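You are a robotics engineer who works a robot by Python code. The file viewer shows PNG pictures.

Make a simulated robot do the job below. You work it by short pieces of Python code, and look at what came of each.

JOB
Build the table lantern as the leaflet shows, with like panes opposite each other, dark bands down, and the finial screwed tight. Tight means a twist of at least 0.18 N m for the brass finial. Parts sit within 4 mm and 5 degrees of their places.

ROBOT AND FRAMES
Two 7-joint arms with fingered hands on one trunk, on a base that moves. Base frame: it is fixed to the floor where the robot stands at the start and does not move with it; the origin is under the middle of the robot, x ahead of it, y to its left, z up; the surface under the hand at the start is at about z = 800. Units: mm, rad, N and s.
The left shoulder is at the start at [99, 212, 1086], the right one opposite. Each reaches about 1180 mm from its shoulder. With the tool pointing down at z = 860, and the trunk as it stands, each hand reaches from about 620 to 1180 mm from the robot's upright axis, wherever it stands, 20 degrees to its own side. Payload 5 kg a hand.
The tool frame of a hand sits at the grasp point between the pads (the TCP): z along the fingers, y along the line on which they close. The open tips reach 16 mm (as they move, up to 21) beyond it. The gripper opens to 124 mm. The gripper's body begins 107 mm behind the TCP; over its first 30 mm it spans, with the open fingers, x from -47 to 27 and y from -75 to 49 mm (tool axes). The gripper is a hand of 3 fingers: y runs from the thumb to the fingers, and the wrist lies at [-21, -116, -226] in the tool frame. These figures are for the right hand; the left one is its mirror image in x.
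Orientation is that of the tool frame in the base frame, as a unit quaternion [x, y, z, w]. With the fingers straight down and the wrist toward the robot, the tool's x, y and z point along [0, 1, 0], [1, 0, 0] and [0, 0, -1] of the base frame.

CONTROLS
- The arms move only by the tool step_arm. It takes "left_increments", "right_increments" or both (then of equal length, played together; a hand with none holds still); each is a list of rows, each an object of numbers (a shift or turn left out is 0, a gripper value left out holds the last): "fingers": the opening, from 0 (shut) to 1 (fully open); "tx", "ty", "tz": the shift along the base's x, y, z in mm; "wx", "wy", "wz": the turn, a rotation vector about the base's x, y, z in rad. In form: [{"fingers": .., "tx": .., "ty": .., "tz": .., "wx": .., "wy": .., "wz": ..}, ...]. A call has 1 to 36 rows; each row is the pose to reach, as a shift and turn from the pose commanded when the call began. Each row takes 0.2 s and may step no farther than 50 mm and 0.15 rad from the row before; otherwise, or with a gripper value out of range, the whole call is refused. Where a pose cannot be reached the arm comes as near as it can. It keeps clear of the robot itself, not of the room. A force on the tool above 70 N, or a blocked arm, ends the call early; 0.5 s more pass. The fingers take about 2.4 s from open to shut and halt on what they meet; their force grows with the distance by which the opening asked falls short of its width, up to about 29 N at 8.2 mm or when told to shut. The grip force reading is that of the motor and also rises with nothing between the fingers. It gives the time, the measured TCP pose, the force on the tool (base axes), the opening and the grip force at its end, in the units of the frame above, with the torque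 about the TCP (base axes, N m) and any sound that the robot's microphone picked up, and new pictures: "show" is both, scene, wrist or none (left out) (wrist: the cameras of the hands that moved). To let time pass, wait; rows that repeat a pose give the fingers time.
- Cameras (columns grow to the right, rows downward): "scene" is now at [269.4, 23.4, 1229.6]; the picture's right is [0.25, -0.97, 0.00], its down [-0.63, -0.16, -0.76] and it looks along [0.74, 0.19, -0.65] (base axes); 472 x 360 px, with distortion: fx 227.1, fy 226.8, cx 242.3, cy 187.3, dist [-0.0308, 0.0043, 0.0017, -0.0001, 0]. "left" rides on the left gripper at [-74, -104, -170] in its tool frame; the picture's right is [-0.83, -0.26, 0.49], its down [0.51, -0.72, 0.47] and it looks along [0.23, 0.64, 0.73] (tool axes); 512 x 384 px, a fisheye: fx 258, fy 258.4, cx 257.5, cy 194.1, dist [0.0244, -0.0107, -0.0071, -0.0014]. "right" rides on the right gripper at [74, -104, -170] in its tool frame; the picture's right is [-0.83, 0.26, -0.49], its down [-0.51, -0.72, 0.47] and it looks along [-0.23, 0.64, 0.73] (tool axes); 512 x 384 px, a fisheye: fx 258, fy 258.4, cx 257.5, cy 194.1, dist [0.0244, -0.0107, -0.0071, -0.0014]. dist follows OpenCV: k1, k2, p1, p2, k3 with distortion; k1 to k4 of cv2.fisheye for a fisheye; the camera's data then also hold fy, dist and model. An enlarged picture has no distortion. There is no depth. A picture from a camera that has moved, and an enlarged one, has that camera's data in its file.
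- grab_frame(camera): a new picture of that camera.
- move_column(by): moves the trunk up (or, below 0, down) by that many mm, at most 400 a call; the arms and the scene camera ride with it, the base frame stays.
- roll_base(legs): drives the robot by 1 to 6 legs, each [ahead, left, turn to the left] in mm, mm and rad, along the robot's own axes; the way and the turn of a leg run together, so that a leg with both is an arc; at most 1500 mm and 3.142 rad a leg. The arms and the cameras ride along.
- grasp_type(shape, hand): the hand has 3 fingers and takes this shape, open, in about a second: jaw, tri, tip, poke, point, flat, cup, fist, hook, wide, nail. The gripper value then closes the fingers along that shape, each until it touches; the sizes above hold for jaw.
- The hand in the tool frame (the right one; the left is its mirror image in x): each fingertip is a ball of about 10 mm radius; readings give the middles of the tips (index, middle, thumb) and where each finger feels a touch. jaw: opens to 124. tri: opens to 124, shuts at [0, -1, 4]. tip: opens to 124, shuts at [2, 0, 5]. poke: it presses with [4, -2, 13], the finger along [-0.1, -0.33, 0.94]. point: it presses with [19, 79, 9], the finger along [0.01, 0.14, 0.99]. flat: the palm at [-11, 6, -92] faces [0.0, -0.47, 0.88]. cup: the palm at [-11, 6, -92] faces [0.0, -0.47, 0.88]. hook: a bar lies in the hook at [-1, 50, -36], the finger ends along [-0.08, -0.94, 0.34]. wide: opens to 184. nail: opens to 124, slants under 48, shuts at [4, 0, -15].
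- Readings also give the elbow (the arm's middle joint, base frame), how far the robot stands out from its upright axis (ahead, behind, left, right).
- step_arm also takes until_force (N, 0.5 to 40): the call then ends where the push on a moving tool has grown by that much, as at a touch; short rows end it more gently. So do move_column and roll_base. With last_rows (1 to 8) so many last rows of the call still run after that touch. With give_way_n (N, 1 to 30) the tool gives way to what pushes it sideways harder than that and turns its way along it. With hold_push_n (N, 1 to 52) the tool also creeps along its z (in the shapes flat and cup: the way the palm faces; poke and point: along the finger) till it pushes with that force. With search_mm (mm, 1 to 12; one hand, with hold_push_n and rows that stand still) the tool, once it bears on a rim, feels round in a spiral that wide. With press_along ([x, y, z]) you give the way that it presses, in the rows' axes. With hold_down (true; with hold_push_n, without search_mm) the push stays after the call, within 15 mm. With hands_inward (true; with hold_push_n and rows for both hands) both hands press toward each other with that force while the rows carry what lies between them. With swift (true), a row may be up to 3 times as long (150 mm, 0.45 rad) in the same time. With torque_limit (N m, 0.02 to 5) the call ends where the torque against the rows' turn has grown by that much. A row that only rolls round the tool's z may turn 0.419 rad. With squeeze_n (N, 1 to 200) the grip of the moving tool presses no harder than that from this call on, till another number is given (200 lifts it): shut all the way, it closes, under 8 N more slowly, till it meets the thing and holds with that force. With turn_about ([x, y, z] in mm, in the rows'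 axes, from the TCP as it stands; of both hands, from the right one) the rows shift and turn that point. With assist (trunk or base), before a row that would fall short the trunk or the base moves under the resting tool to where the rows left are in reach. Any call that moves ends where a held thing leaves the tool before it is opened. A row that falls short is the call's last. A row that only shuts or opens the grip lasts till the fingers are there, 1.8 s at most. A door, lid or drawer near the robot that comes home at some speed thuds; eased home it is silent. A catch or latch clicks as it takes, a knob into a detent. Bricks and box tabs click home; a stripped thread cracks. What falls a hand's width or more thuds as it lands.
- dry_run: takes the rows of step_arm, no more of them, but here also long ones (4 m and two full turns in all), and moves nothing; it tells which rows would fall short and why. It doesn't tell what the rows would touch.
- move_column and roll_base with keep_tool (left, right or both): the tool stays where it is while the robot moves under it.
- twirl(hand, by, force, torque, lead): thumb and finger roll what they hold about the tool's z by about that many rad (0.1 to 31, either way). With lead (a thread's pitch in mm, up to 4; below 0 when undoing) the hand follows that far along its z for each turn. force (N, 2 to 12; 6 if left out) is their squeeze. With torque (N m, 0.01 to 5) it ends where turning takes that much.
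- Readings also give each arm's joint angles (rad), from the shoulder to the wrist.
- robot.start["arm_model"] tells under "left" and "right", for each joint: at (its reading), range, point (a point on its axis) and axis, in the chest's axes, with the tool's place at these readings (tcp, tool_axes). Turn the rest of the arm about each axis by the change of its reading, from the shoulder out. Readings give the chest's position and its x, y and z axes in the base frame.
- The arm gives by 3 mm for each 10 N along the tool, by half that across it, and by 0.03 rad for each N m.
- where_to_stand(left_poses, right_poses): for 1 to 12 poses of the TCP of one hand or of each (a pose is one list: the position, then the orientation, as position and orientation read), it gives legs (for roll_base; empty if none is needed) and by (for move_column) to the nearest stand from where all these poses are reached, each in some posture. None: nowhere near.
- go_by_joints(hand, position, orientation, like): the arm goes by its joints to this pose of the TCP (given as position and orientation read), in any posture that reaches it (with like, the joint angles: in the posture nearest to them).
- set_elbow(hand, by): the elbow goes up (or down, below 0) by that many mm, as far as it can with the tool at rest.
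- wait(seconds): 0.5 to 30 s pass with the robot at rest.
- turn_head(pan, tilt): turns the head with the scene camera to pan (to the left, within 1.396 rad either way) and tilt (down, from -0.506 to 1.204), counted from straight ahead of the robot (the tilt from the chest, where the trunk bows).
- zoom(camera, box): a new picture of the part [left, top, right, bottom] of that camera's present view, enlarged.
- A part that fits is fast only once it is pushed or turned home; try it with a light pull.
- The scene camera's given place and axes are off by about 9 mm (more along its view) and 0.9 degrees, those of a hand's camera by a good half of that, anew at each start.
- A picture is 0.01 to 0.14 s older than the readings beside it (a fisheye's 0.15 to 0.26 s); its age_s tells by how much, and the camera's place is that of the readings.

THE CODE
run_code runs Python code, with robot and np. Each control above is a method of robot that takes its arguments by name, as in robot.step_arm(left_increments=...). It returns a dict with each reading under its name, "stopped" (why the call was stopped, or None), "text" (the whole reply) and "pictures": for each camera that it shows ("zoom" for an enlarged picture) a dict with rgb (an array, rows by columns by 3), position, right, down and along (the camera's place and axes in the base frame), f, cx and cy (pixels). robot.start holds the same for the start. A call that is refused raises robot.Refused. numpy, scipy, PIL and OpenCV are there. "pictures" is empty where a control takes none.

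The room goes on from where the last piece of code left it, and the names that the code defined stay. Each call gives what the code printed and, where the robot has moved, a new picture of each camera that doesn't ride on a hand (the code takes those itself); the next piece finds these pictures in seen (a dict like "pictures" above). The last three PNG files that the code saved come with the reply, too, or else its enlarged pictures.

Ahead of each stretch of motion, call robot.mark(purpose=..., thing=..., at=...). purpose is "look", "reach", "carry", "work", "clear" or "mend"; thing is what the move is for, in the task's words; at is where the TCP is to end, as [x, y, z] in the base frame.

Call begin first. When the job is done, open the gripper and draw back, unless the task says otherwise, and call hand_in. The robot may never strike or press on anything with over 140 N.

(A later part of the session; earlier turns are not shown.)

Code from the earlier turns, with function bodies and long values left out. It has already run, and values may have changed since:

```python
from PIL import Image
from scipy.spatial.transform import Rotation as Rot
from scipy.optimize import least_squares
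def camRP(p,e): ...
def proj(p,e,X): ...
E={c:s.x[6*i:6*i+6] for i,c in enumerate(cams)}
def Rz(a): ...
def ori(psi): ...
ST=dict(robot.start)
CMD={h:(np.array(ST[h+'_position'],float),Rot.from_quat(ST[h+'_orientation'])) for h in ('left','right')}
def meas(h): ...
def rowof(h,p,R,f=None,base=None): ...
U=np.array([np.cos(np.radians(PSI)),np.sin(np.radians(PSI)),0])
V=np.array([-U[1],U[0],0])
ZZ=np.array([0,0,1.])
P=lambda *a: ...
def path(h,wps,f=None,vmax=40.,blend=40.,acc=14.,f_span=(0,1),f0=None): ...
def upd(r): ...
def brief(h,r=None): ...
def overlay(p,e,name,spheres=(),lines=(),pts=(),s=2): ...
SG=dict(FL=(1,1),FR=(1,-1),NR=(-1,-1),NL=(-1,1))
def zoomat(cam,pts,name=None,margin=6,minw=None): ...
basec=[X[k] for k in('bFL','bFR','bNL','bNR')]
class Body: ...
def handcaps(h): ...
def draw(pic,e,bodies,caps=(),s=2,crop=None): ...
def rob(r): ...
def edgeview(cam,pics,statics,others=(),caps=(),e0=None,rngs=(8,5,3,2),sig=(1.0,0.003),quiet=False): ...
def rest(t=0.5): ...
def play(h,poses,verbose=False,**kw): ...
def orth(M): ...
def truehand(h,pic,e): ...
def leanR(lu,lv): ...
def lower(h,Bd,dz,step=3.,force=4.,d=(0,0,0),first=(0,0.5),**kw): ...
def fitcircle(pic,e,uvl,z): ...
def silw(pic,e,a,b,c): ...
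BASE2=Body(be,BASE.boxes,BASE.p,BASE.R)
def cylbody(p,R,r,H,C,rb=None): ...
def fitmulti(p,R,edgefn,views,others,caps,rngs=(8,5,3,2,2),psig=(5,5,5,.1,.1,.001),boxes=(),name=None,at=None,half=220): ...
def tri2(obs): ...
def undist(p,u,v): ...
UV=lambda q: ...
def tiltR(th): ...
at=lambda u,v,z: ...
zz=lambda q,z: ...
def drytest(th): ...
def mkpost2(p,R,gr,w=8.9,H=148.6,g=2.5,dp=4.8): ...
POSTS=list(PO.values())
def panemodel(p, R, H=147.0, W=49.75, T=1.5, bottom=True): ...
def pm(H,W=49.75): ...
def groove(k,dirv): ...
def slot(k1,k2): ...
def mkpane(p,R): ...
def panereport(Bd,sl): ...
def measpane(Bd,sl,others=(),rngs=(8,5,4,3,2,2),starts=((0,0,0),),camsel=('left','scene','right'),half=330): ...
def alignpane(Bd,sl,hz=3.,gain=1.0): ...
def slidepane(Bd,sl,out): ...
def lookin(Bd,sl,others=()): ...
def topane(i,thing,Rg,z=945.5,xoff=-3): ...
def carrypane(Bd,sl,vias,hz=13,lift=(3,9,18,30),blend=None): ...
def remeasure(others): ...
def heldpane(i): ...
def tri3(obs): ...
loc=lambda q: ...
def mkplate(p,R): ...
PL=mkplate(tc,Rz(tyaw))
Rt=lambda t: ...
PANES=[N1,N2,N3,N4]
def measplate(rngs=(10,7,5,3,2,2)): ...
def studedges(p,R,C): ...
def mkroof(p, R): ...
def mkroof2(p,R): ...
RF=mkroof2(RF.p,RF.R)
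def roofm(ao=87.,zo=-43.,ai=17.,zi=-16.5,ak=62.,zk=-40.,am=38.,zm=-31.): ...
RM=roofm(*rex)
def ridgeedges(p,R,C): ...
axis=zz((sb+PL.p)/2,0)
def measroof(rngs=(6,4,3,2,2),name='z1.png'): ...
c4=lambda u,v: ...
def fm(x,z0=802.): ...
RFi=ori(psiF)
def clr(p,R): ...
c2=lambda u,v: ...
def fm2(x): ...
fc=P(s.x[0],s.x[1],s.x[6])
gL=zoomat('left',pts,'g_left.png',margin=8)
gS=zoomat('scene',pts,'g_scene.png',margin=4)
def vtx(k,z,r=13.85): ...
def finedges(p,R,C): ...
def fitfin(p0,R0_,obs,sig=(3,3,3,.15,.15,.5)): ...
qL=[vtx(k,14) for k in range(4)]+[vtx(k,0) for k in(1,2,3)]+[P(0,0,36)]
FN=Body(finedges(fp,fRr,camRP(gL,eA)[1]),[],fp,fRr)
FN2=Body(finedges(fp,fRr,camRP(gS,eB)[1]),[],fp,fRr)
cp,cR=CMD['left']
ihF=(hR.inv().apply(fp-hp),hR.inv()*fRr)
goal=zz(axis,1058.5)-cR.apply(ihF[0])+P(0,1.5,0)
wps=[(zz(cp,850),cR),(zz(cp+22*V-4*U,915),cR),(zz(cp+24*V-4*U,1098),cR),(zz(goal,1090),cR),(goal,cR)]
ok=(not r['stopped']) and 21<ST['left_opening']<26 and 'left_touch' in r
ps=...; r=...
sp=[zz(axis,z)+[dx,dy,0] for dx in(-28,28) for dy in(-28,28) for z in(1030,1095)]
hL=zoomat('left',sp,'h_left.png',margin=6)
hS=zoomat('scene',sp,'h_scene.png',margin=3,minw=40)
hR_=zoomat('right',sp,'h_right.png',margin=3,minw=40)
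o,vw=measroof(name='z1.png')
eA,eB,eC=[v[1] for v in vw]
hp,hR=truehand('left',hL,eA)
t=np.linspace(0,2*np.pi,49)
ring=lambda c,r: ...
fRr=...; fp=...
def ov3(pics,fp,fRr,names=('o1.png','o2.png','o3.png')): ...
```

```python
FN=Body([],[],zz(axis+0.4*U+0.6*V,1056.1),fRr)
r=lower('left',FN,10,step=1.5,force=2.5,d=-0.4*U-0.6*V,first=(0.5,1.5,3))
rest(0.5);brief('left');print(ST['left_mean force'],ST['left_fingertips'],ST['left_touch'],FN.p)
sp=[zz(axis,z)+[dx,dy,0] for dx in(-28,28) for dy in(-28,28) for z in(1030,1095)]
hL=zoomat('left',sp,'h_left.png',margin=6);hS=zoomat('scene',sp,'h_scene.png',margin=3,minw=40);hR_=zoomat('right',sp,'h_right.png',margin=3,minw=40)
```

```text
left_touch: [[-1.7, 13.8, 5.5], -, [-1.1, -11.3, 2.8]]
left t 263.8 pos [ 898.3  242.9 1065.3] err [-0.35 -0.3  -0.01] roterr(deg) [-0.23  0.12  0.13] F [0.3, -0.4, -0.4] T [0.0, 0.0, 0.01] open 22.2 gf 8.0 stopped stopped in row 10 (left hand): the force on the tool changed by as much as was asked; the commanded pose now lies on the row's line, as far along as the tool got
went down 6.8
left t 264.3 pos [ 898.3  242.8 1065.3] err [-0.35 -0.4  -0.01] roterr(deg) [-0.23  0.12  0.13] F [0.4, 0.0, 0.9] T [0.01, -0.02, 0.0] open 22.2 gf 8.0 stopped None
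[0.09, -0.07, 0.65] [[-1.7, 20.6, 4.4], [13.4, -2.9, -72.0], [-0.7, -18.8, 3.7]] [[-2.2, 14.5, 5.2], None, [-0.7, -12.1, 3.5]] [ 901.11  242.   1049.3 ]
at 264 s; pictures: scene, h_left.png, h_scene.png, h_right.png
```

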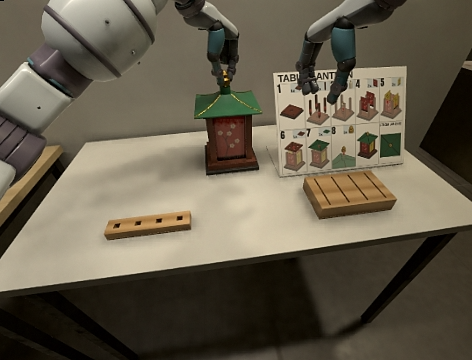

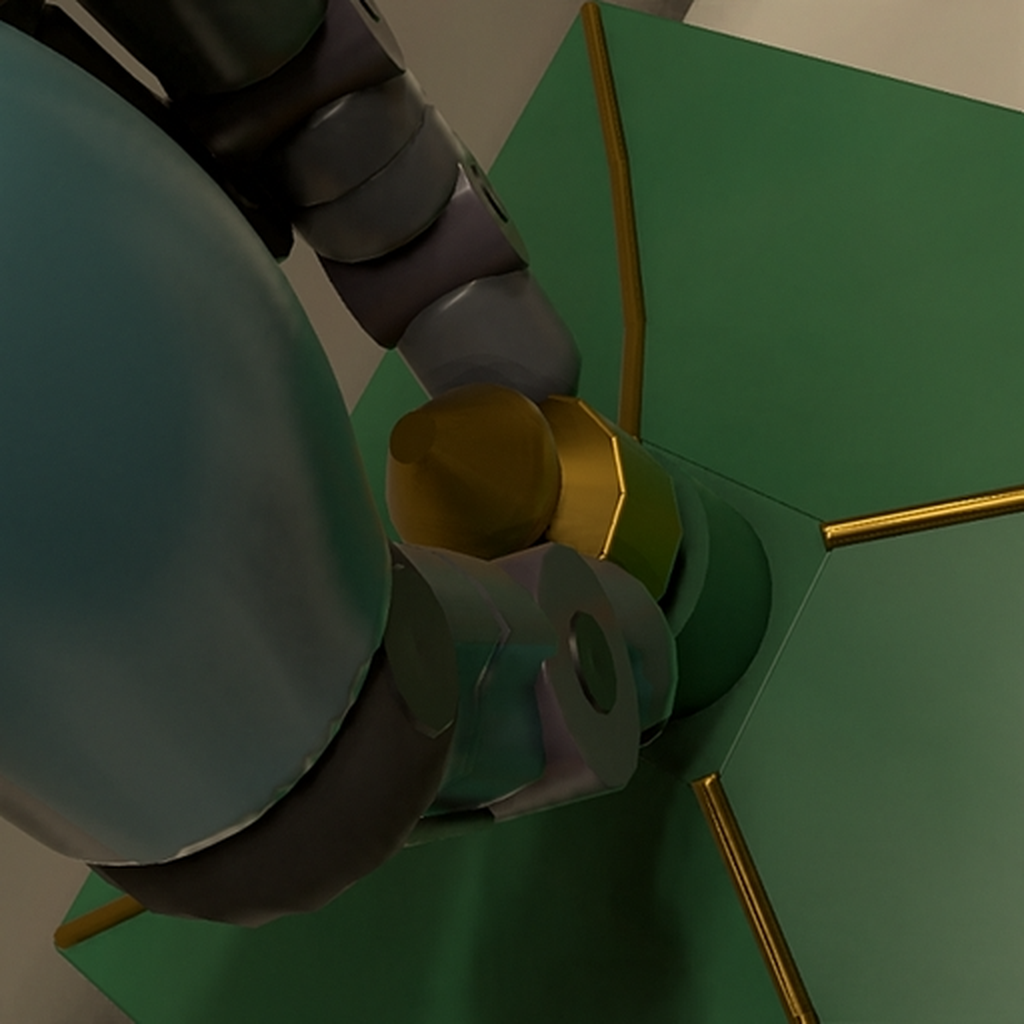

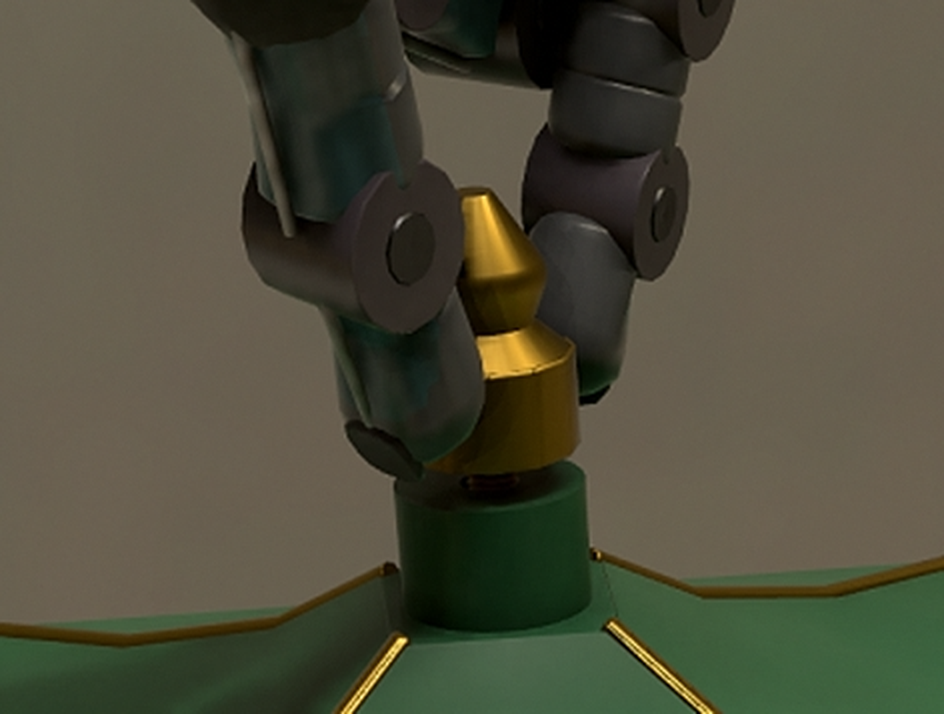

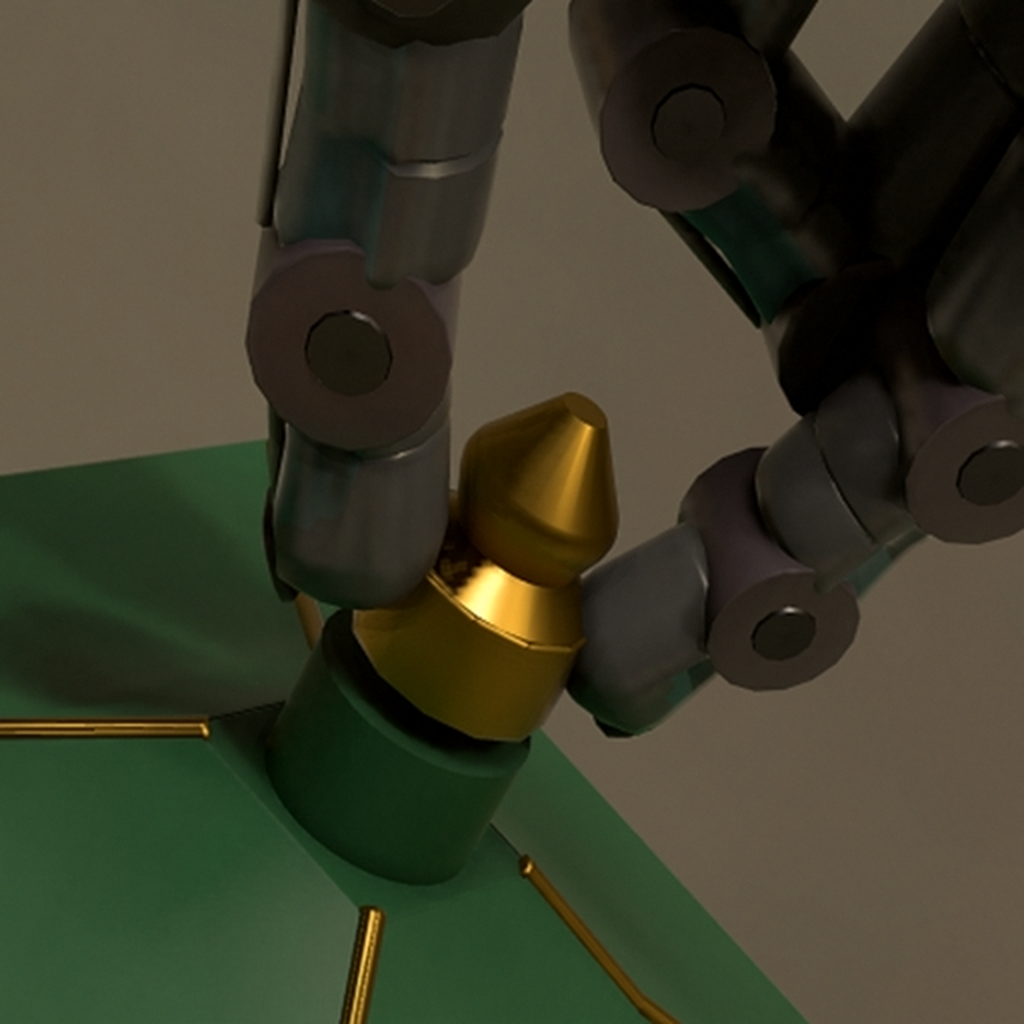

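```python
robot.mark(purpose='work',thing='finial',at=(meas('left')[0]-[0,0,3.3]).tolist())
r=robot.twirl(hand='left',by=6.3,force=6,torque=0.12,lead=1.25);upd(r);print(r['text']);CMD['left']=meas('left')
hL=zoomat('left',sp,'h_left.png',margin=6);hS=zoomat('scene',sp,'h_scene.png',margin=3,minw=40);hR_=zoomat('right',sp,'h_right.png',margin=3,minw=40)
```

```text
t: 286.7
left_position: [898.2, 244.3, 1065.8]
left_orientation: [0.807, 0.591, -0.002, 0.001]
left_ft_force: [-0.4, 0.2, 0.0]
left_ft_torque: [0.0, 0.02, -0.02]
left_opening: 31.0
left_grasp_force: 0.2
left_shape: tip
left_fingertips: [[-2.7, 24.4, 5.1], [13.0, -3.3, -62.2], [0.6, -23.8, 3.0]]
left_joint angles: [2.091, 0.73, -0.939, 1.475, 1.199, -1.506, 0.316]
left_elbow: [474.1, 509.9, 1065.9]
right_position: [785.6, -5.3, 1081.1]
right_orientation: [0.384, 0.923, 0.0, -0.001]
right_ft_force: [1.0, -0.4, -0.4]
right_ft_torque: [0.01, 0.01, 0.01]
right_opening: 46.5
right_grasp_force: 0.1
right_shape: jaw
right_fingertips: [[8.6, 31.9, 4.0], [-14.9, 32.4, 4.7], [-0.4, -32.9, 3.0]]
right_joint angles: [2.52, 0.635, -1.545, 1.686, 1.658, -1.136, 0.323]
right_elbow: [483.4, -469.6, 1217.7]
trunk travel left (down, up): [-276.0, 287.0]
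robot x, y, heading: [-1.0, 0.1, 0.0]
stands out: [956.0, 297.0, 605.0, 546.0]
chest position: [82.7, -1.0, 1098.6]
chest axes: [[0.8079, 0.0, -0.5893], [0.0, 1.0, 0.0], [0.5893, 0.0, 0.8079]]
head pan, tilt: [0.25, 0.705]
fingers rolled: 6.266
strokes: 11
at 287 s; pictures: scene, h_left.png, h_scene.png, h_right.png
```

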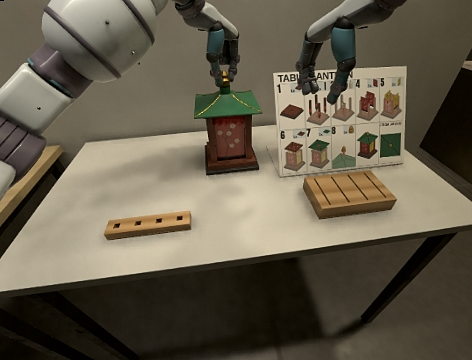

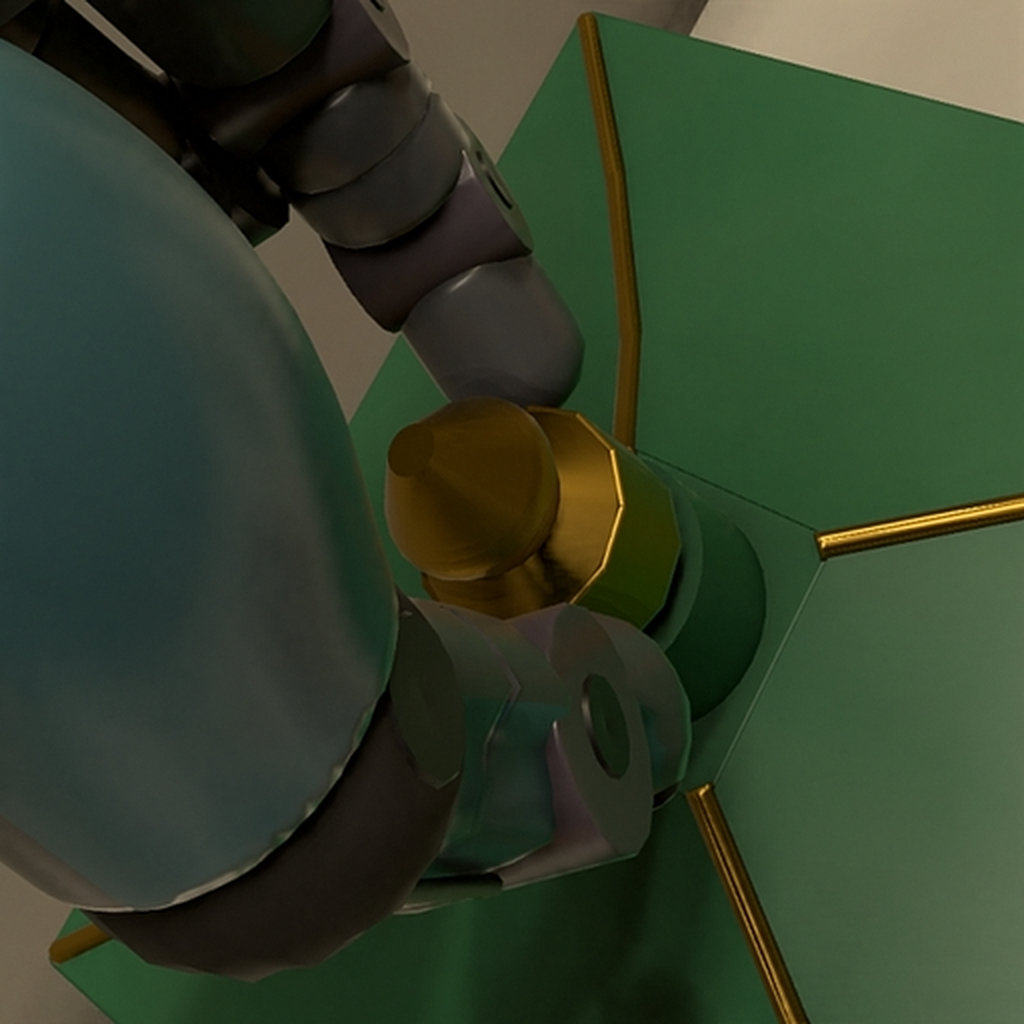

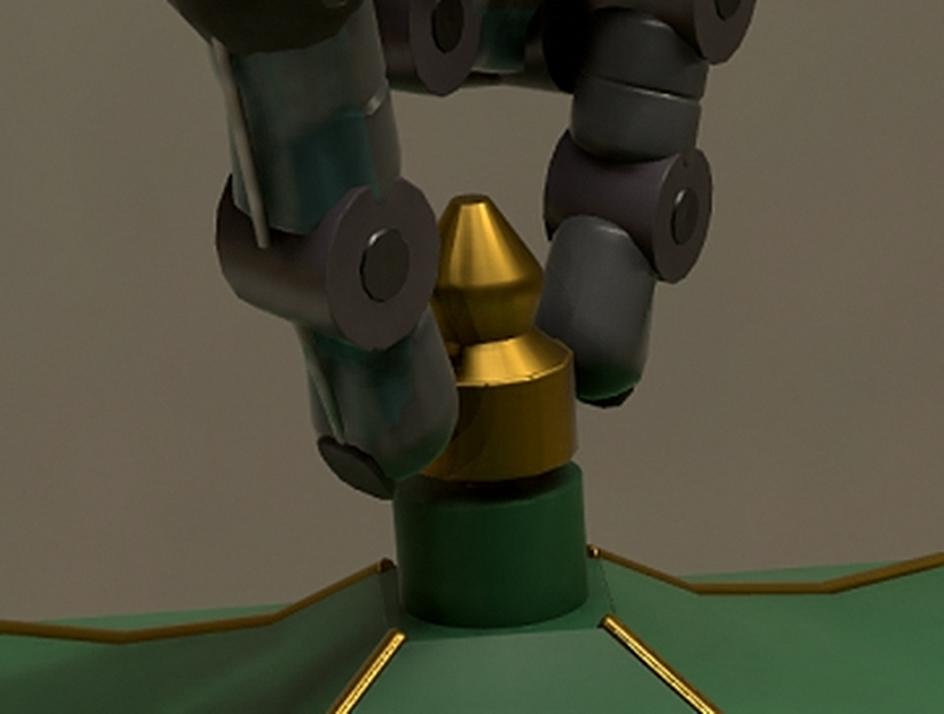

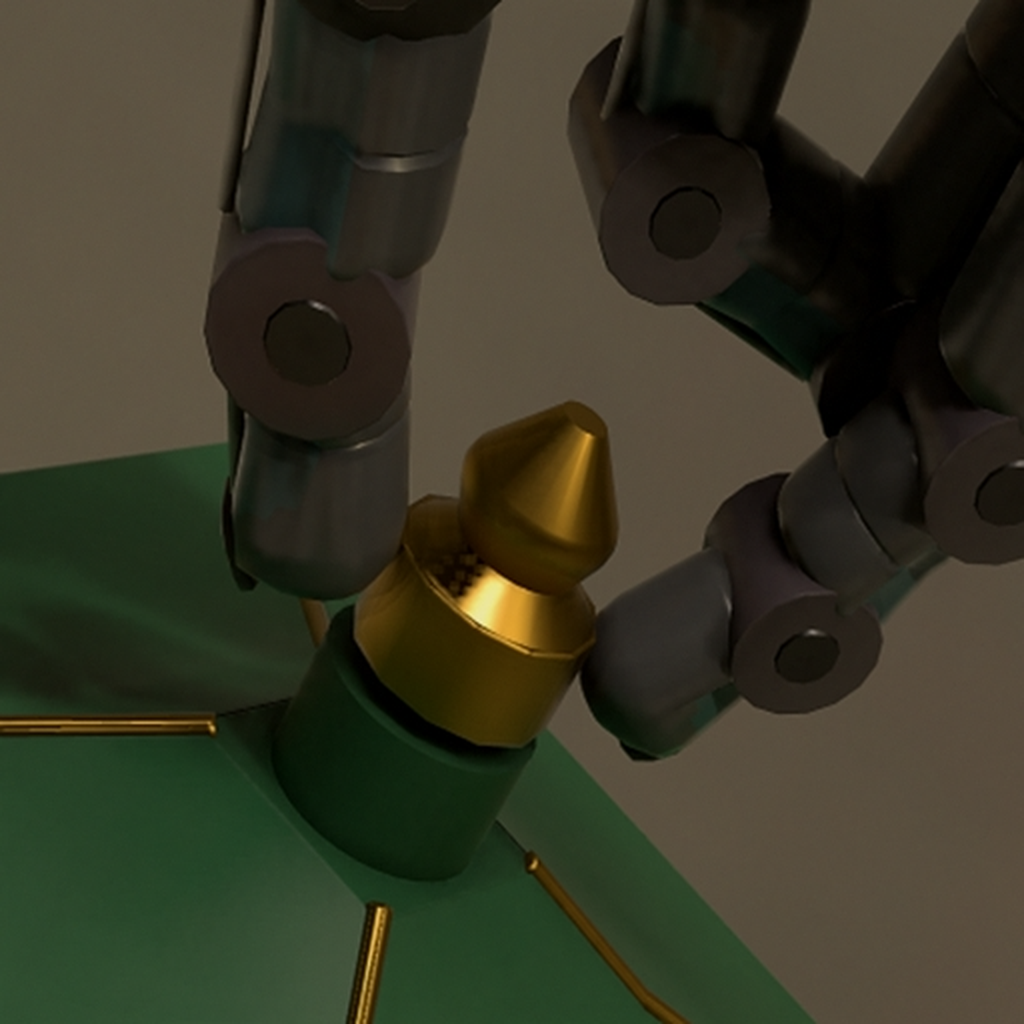

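```python
r=robot.twirl(hand='left',by=18,force=7,torque=0.26,lead=1.4);upd(r);print(r['text']);CMD['left']=meas('left')
hL=zoomat('left',sp,'h_left.png',margin=6);hS=zoomat('scene',sp,'h_scene.png',margin=3,minw=40);hR_=zoomat('right',sp,'h_right.png',margin=3,minw=40)
```

```text
t: 381.1
left_position: [894.1, 240.6, 1061.3]
left_orientation: [0.685, 0.728, 0.002, 0.002]
left_ft_force: [0.2, -0.6, -1.3]
left_ft_torque: [0.02, 0.0, 0.01]
left_opening: 41.4
left_grasp_force: 0.0
left_shape: tip
left_fingertips: [[-0.8, 32.4, 5.5], [11.8, -4.4, -57.7], [-0.5, -32.5, 4.2]]
left_joint angles: [2.072, 0.698, -0.93, 1.552, 0.969, -1.644, 0.689]
left_elbow: [482.9, 496.1, 1059.5]
right_position: [785.6, -5.5, 1081.1]
right_orientation: [0.384, 0.923, 0.0, -0.001]
right_ft_force: [0.6, 0.9, -0.4]
right_ft_torque: [-0.03, 0.02, 0.0]
right_opening: 46.5
right_grasp_force: 0.1
right_shape: jaw
right_fingertips: [[8.6, 31.9, 4.0], [-14.9, 32.4, 4.7], [-0.4, -32.9, 3.0]]
right_joint angles: [2.52, 0.635, -1.543, 1.686, 1.66, -1.136, 0.323]
right_elbow: [483.4, -469.6, 1217.7]
trunk travel left (down, up): [-276.0, 288.0]
robot x, y, heading: [-1.0, 0.1, 0.0]
stands out: [958.0, 297.0, 594.0, 546.0]
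chest position: [82.8, -1.2, 1098.5]
chest axes: [[0.8078, 0.0001, -0.5894], [0.0, 1.0, 0.0002], [0.5894, -0.0001, 0.8078]]
head pan, tilt: [0.25, 0.705]
fingers rolled: 17.855
strokes: 24
stopped: it turns too hard, or the strokes slip, at about 0.22 N m
at 381 s; pictures: scene, h_left.png, h_scene.png, h_right.png
```

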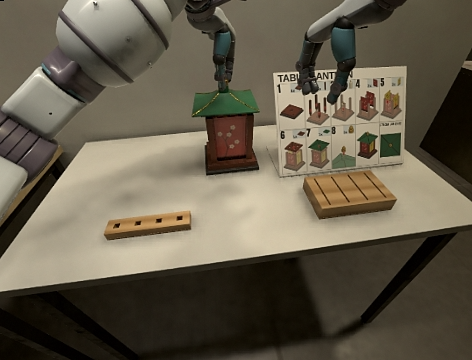

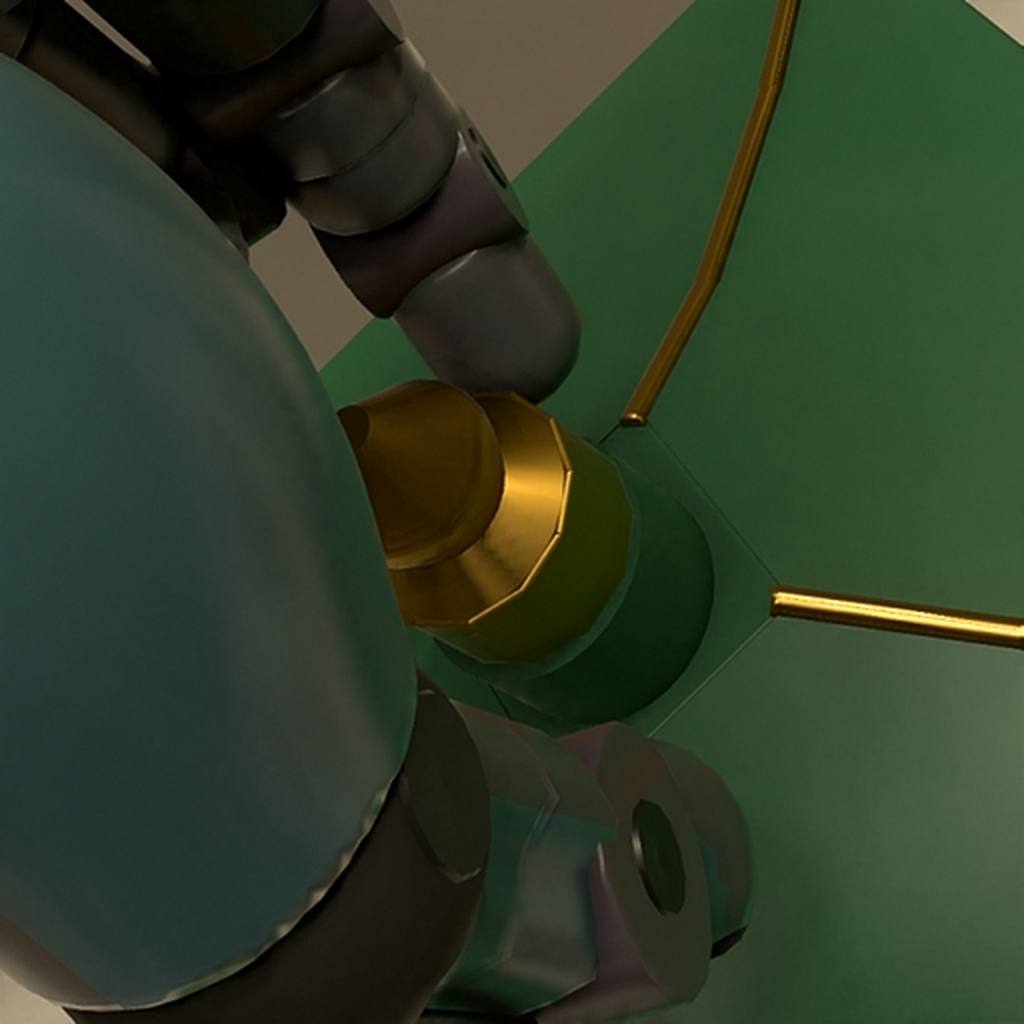

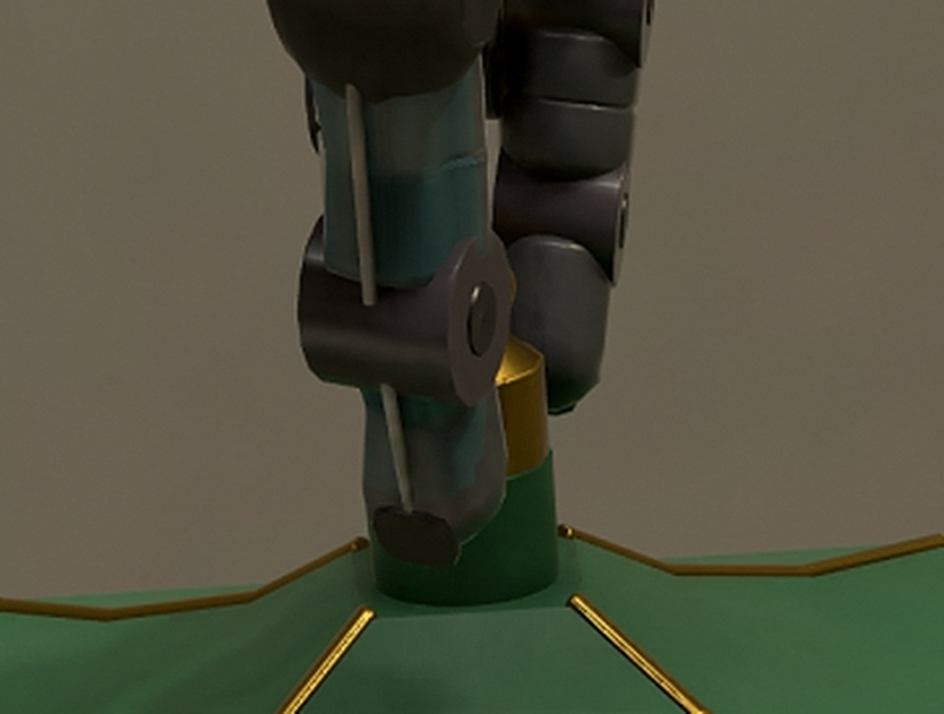

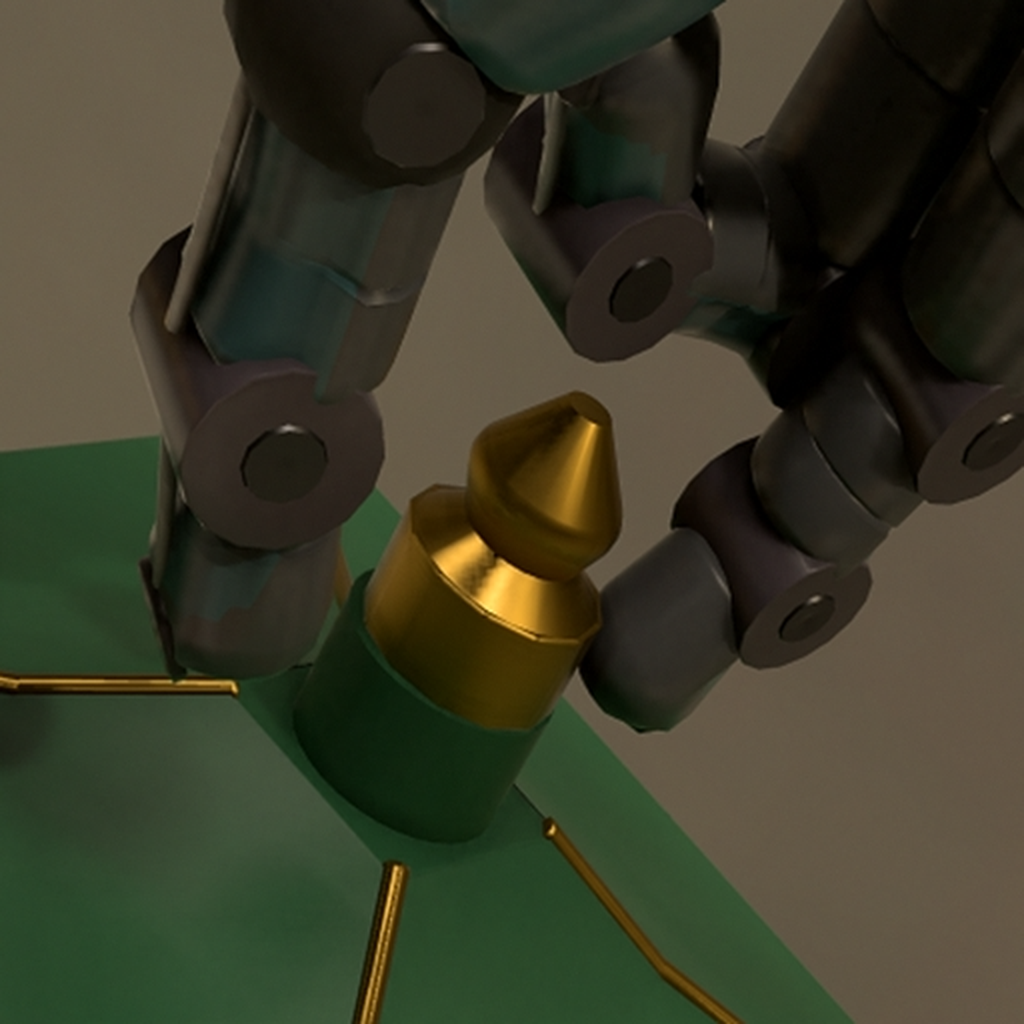

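```python
rp=[RF.p+RF.R.apply([95*a,95*b,-46]) for a,b in SG.values()]
allp=rp+basec+[RF.p+[0,0,40]]
wS=zoomat('scene',allp,margin=5);wR=zoomat('right',allp,margin=8);wL=zoomat('left',allp,margin=8)
caps=handcaps('left')+handcaps('right')
bod=[BASE2,PL]+POSTS+PANES+[RF]
draw(wS,eB,bod,caps).save('o1.png');draw(wR,eC,bod,caps).save('o2.png');draw(wL,E['left'],bod,caps).save('o3.png')
```

```text
at 381 s; pictures: o1.png, o2.png, o3.png
```

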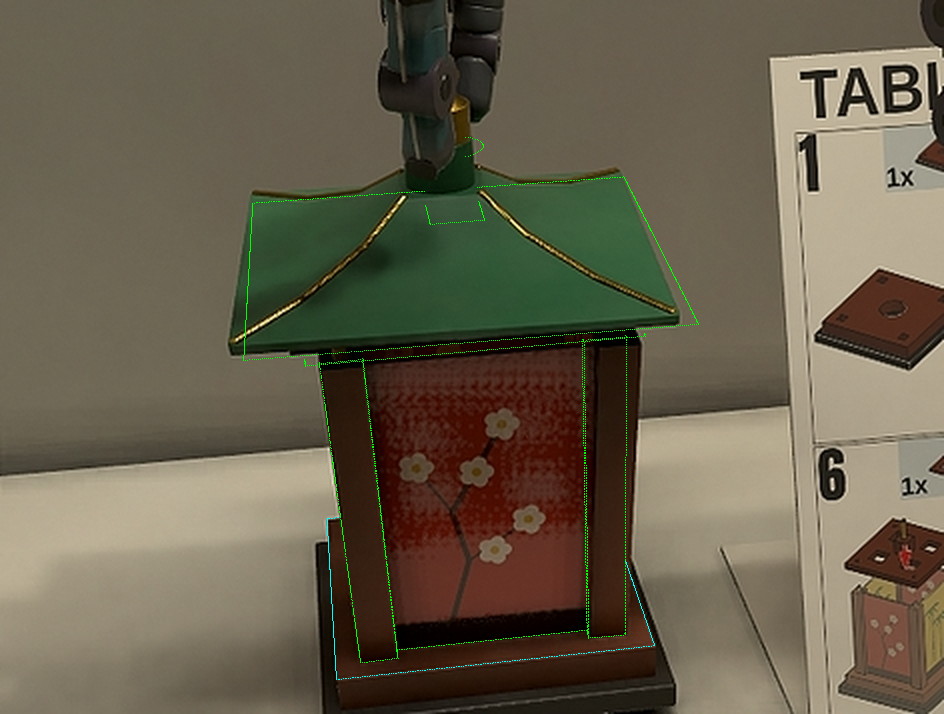

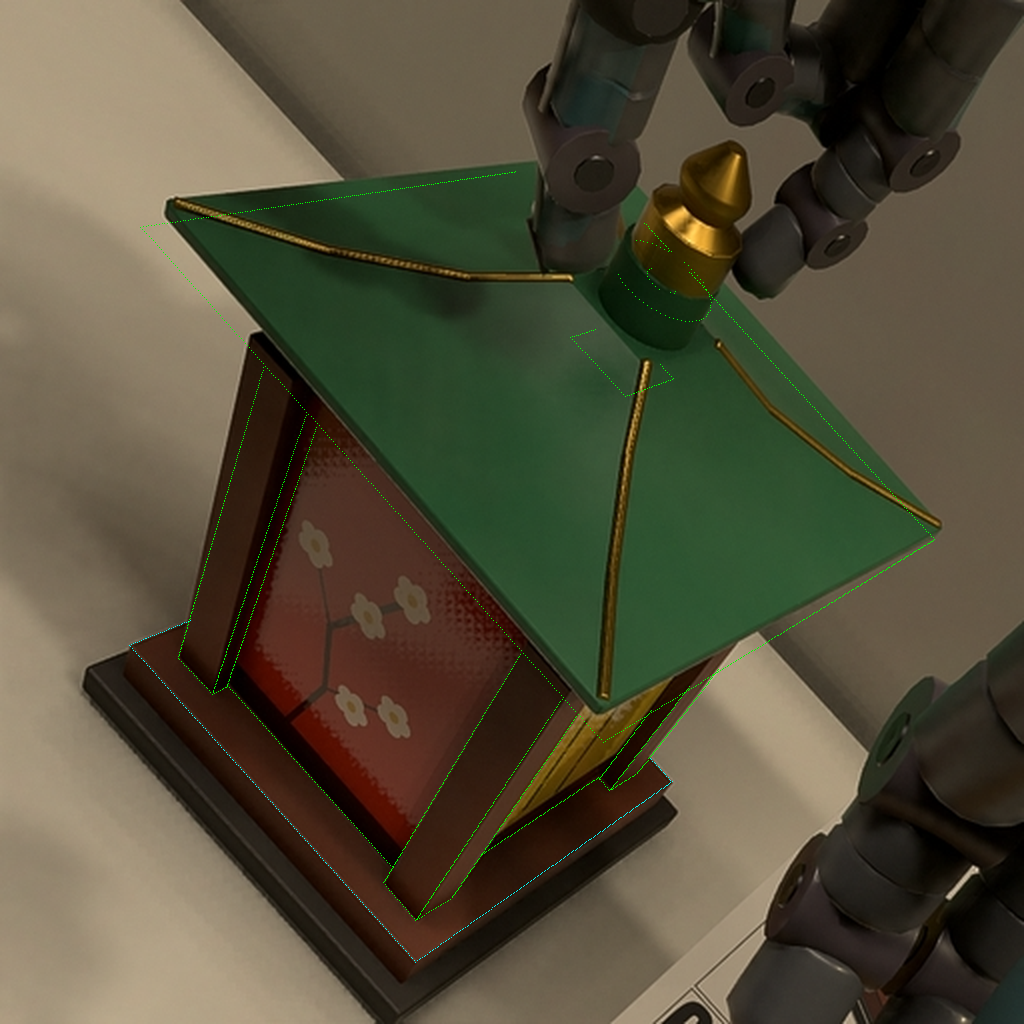

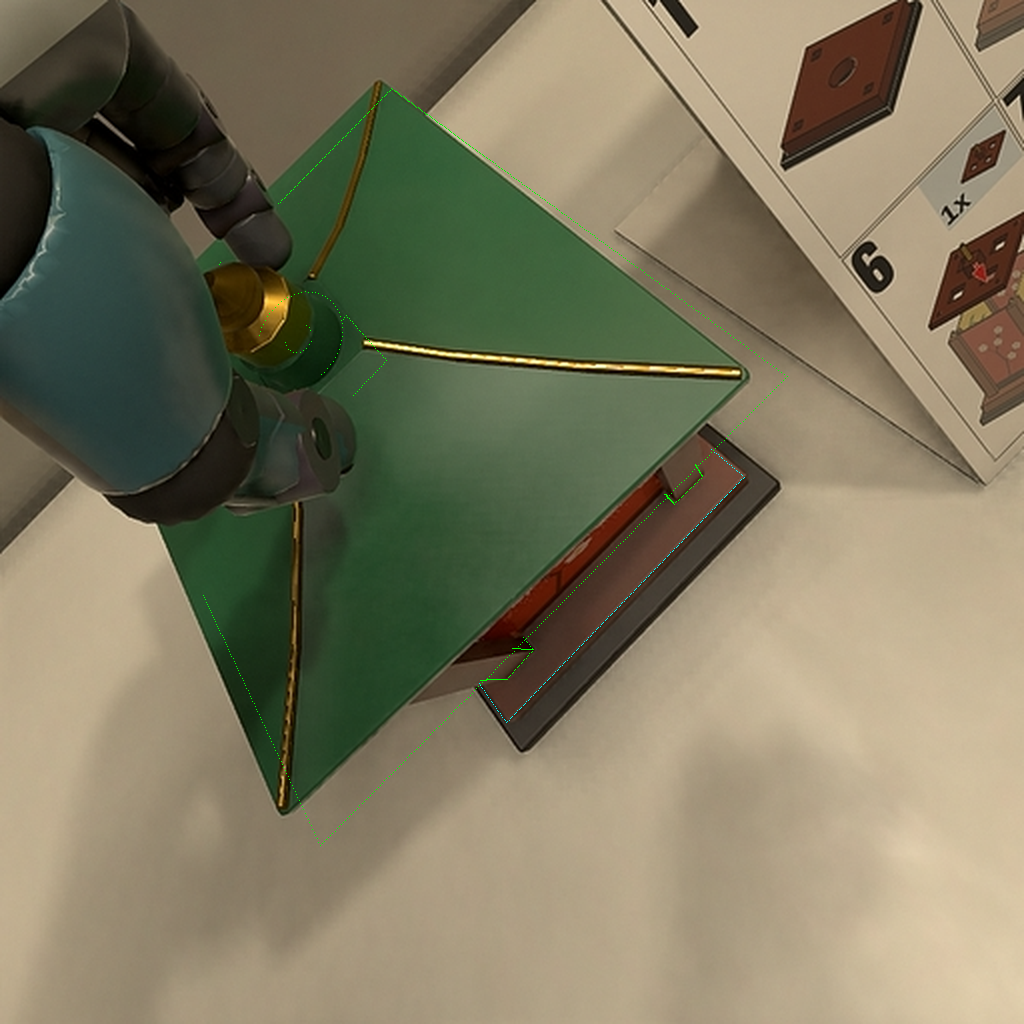

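```python
print('PL',PL.p,PL.boxes);print('RF',RF.p,RF.boxes)
for B_ in POSTS: print('post',UV(B_.p),B_.boxes)
for B_ in PANES: print('pane',UV(B_.p),B_.boxes)
print(SG)
def enh(pic,name,g=0.55,s=2):
    a=pic['rgb'].astype(float);a=(255*(a/255)**g).astype(np.uint8);im=Image.fromarray(a);im=im.resize((im.width*s,im.height*s),Image.LANCZOS)
    if name: im.save(name)
    return im
nl=zoomat('scene',[at(-52,52,985)+d for d in(P(0,28,18),P(0,-28,-18))],margin=1,minw=30);enh(nl,'o1.png')
nr=zoomat('scene',[at(-52,-52,985)+d for d in(P(0,28,18),P(0,-28,-18))],margin=1,minw=30);enh(nr,'o2.png')
nl2=zoomat('right',[at(-52,52,975)+d for d in(P(0,28,28),P(0,-28,-28))],margin=1,minw=30);enh(nl2,'o3.png')
```

```text
PL [899.04 242.62 995.16] [((-69.9, -69.9, -9), (69.9, 69.9, 0)), ((-11.6, -11.6, 0), (11.6, 11.6, 22)), ((-3.5, -3.5, 22), (3.5, 3.5, 56))]
RF [ 899.16  243.84 1043.87] [((-11, -11, -20), (11, 11, -0.1)), ((-30, -30, -46), (30, 30, -27)), ((-55, -55, -46), (55, 55, -38)), ((-89, -89, -48.5), (89, 89, -46.6))]
post [ 55.14 -55.17 834.47] [((-8.9, -8.9, 0), (8.9, 8.9, 148.6)), ((-3, -3, 148.6), (3, 3, 156.6))]
post [ 54.84  55.34 834.53] [((-8.9, -8.9, 0), (8.9, 8.9, 148.6)), ((-3, -3, 148.6), (3, 3, 156.6))]
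post [-55.26 -54.96 834.59] [((-8.9, -8.9, 0), (8.9, 8.9, 148.6)), ((-3, -3, 148.6), (3, 3, 156.6))]
post [-55.43  55.21 834.6 ] [((-8.9, -8.9, 0), (8.9, 8.9, 148.6)), ((-3, -3, 148.6), (3, 3, 156.6))]
pane [ 55.15  -0.25 834.4 ] [((-1.5, -49.75, 0), (1.5, 49.75, 147.3))]
pane [ -0.29  55.03 834.4 ] [((-1.5, -49.75, 0), (1.5, 49.75, 147.3))]
pane [-55.25   0.06 834.4 ] [((-1.5, -49.75, 0), (1.5, 49.75, 147.3))]
pane [ -0.18 -55.19 834.4 ] [((-1.5, -49.75, 0), (1.5, 49.75, 147.3))]
{'FL': (1, 1), 'FR': (1, -1), 'NR': (-1, -1), 'NL': (-1, 1)}
at 381 s; pictures: o1.png, o2.png, o3.png
```

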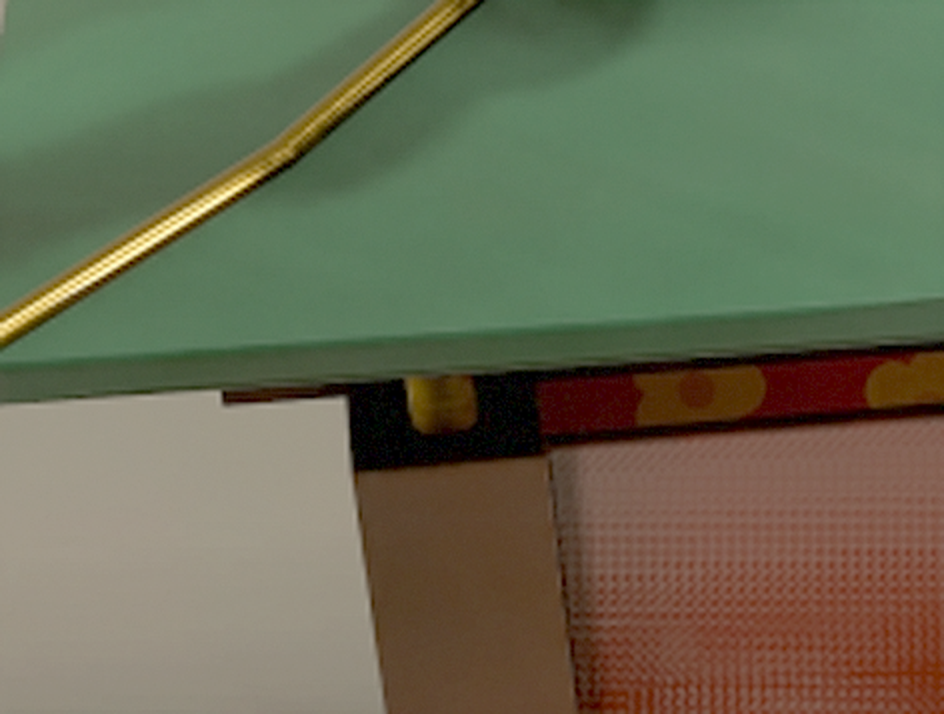

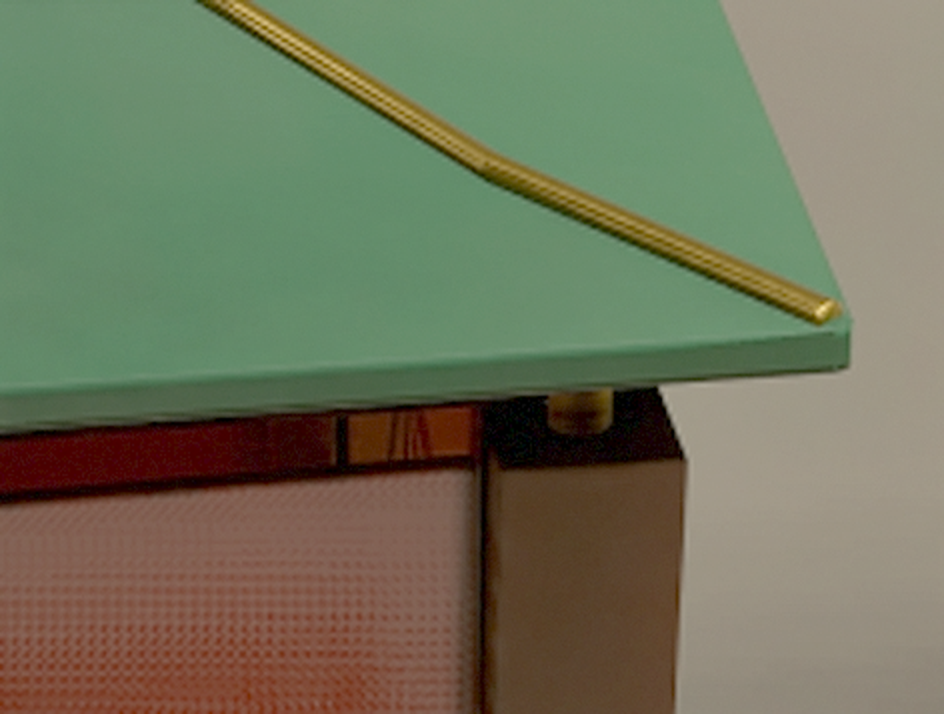

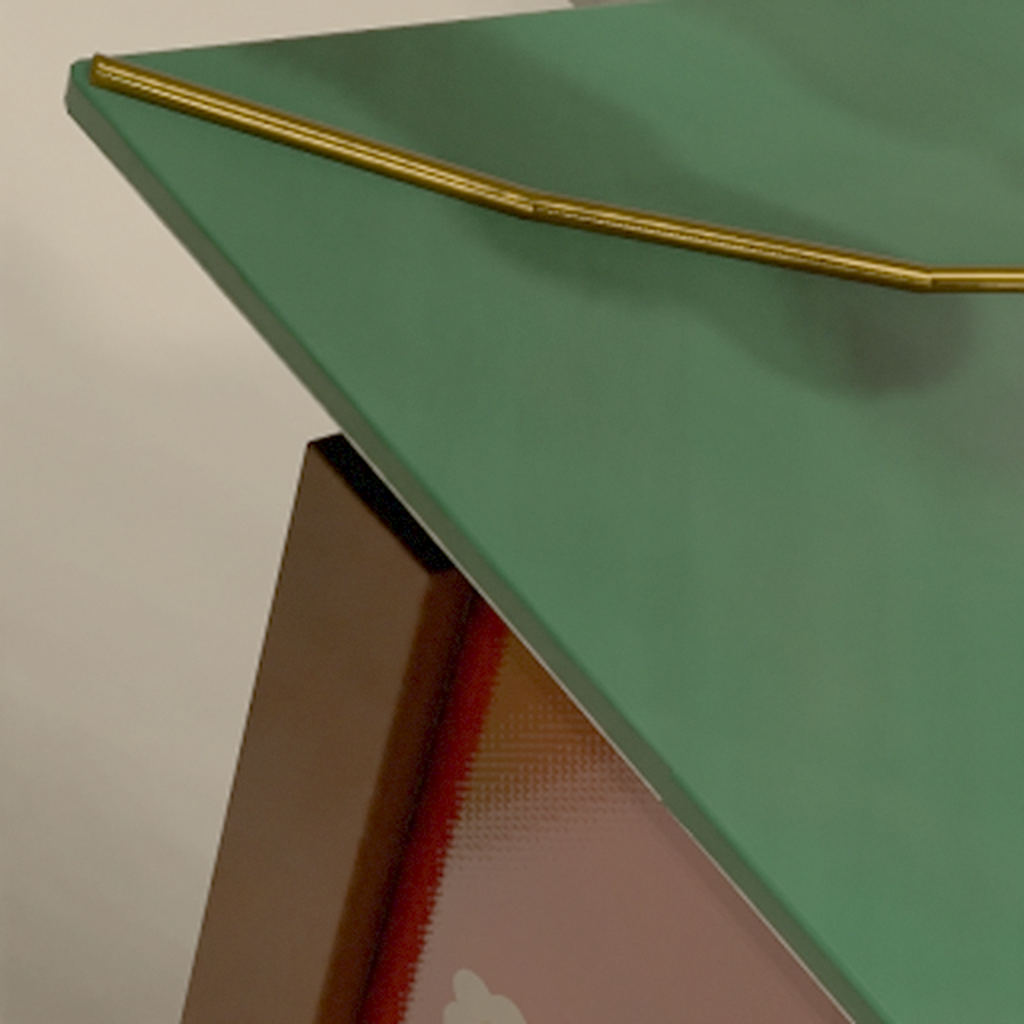

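```python
import copy
RF0=(RF.p.copy(),RF.R);PL0=(PL.p.copy(),PL.R);PO0=[(B_.p.copy(),B_.R) for B_ in POSTS]
print(RM)
RF.p=RF.p+8*U+4*V+[0,0,2]
caps=handcaps('left')+handcaps('right')
vw=[]
for cam,e0 in(('left',E['left']),('scene',eB),('right',eC)):
    pb=zoomat(cam,basec,margin=5);pr=zoomat(cam,rp+[RF.p+[0,0,30]],margin=5)
    e=edgeview(cam,[pb],[BASE2],[RF,PL]+POSTS+PANES,caps,sig=(0.7,0.001) if cam!='scene' else (0.3,0.0005),e0=e0)
    vw.append((pr,e))
eA,eB,eC=[v[1] for v in vw]
ridge2=lambda p,R,C:ridgeedges(p,R,C)[:24]
RF.p,RF.R=fitmulti(RF.p,RF.R,ridge2,vw,[],caps,rngs=(14,10,7,5,3,2,2),psig=(8,8,8,.1,.1,.1),boxes=[((-11,-11,-20),(11,11,30))],name='z1.png',at=RF.p-[0,0,25],half=330)
print('knob top',UV(RF.p)-UV(RF0[0]))
PL.R=RF.R*RF0[1].inv()*PL0[1];PL.p=RF.p+RF.R.apply(RF0[1].inv().apply(PL0[0]-RF0[0]))
for k,(a,b) in SG.items(): print(k,'hole mouth',UV(PL.p+PL.R.apply([55.2*a,55.2*b,-12])))
```

```text
{'c': array([0., 0., 0.]), 'oFL': array([ 87.97,  87.97, -45.42]), 'iFL': array([ 16.35,  16.35, -17.68]), 'kFL': array([ 60.28,  60.28, -40.51]), 'mFL': array([ 34.44,  34.44, -30.5 ]), 'oFR': array([ 87.97, -87.97, -45.42]), 'iFR': array([ 16.35, -16.35, -17.68]), 'kFR': array([ 60.28, -60.28, -40.51]), 'mFR': array([ 34.44, -34.44, -30.5 ]), 'oNR': array([-87.97, -87.97, -45.42]), 'iNR': array([-16.35, -16.35, -17.68]), 'kNR': array([-60.28, -60.28, -40.51]), 'mNR': array([-34.44, -34.44, -30.5 ]), 'oNL': array([-87.97,  87.97, -45.42]), 'iNL': array([-16.35,  16.35, -17.68]), 'kNL': array([-60.28,  60.28, -40.51]), 'mNL': array([-34.44,  34.44, -30.5 ])}
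left view [-0.15  0.15  0.1 ] [-0.   -0.01  0.01] n 40 med px 0.11
scene view [ 0.02 -0.07  0.06] [0.01 0.   0.  ] n 76 med px 0.37
right view [ 0.45 -1.5   0.43] [0.08 0.03 0.02] n 68 med px 0.3
pos [ 904.64  250.15 1046.44] sd [0.14 0.11 0.08] yaw 20.66 lean U,V [0.07 0.25] sd [0.08 0.05 0.09] n [249, 376, 271] med 0.31
knob top [7.5  3.68 2.56]
FL hole mouth [ 63.25  56.89 985.33]
FR hole mouth [ 60.64 -53.48 985.95]
NR hole mouth [-49.73 -50.87 986.13]
NL hole mouth [-47.12  59.5  985.51]
at 381 s; pictures: z1.png
```

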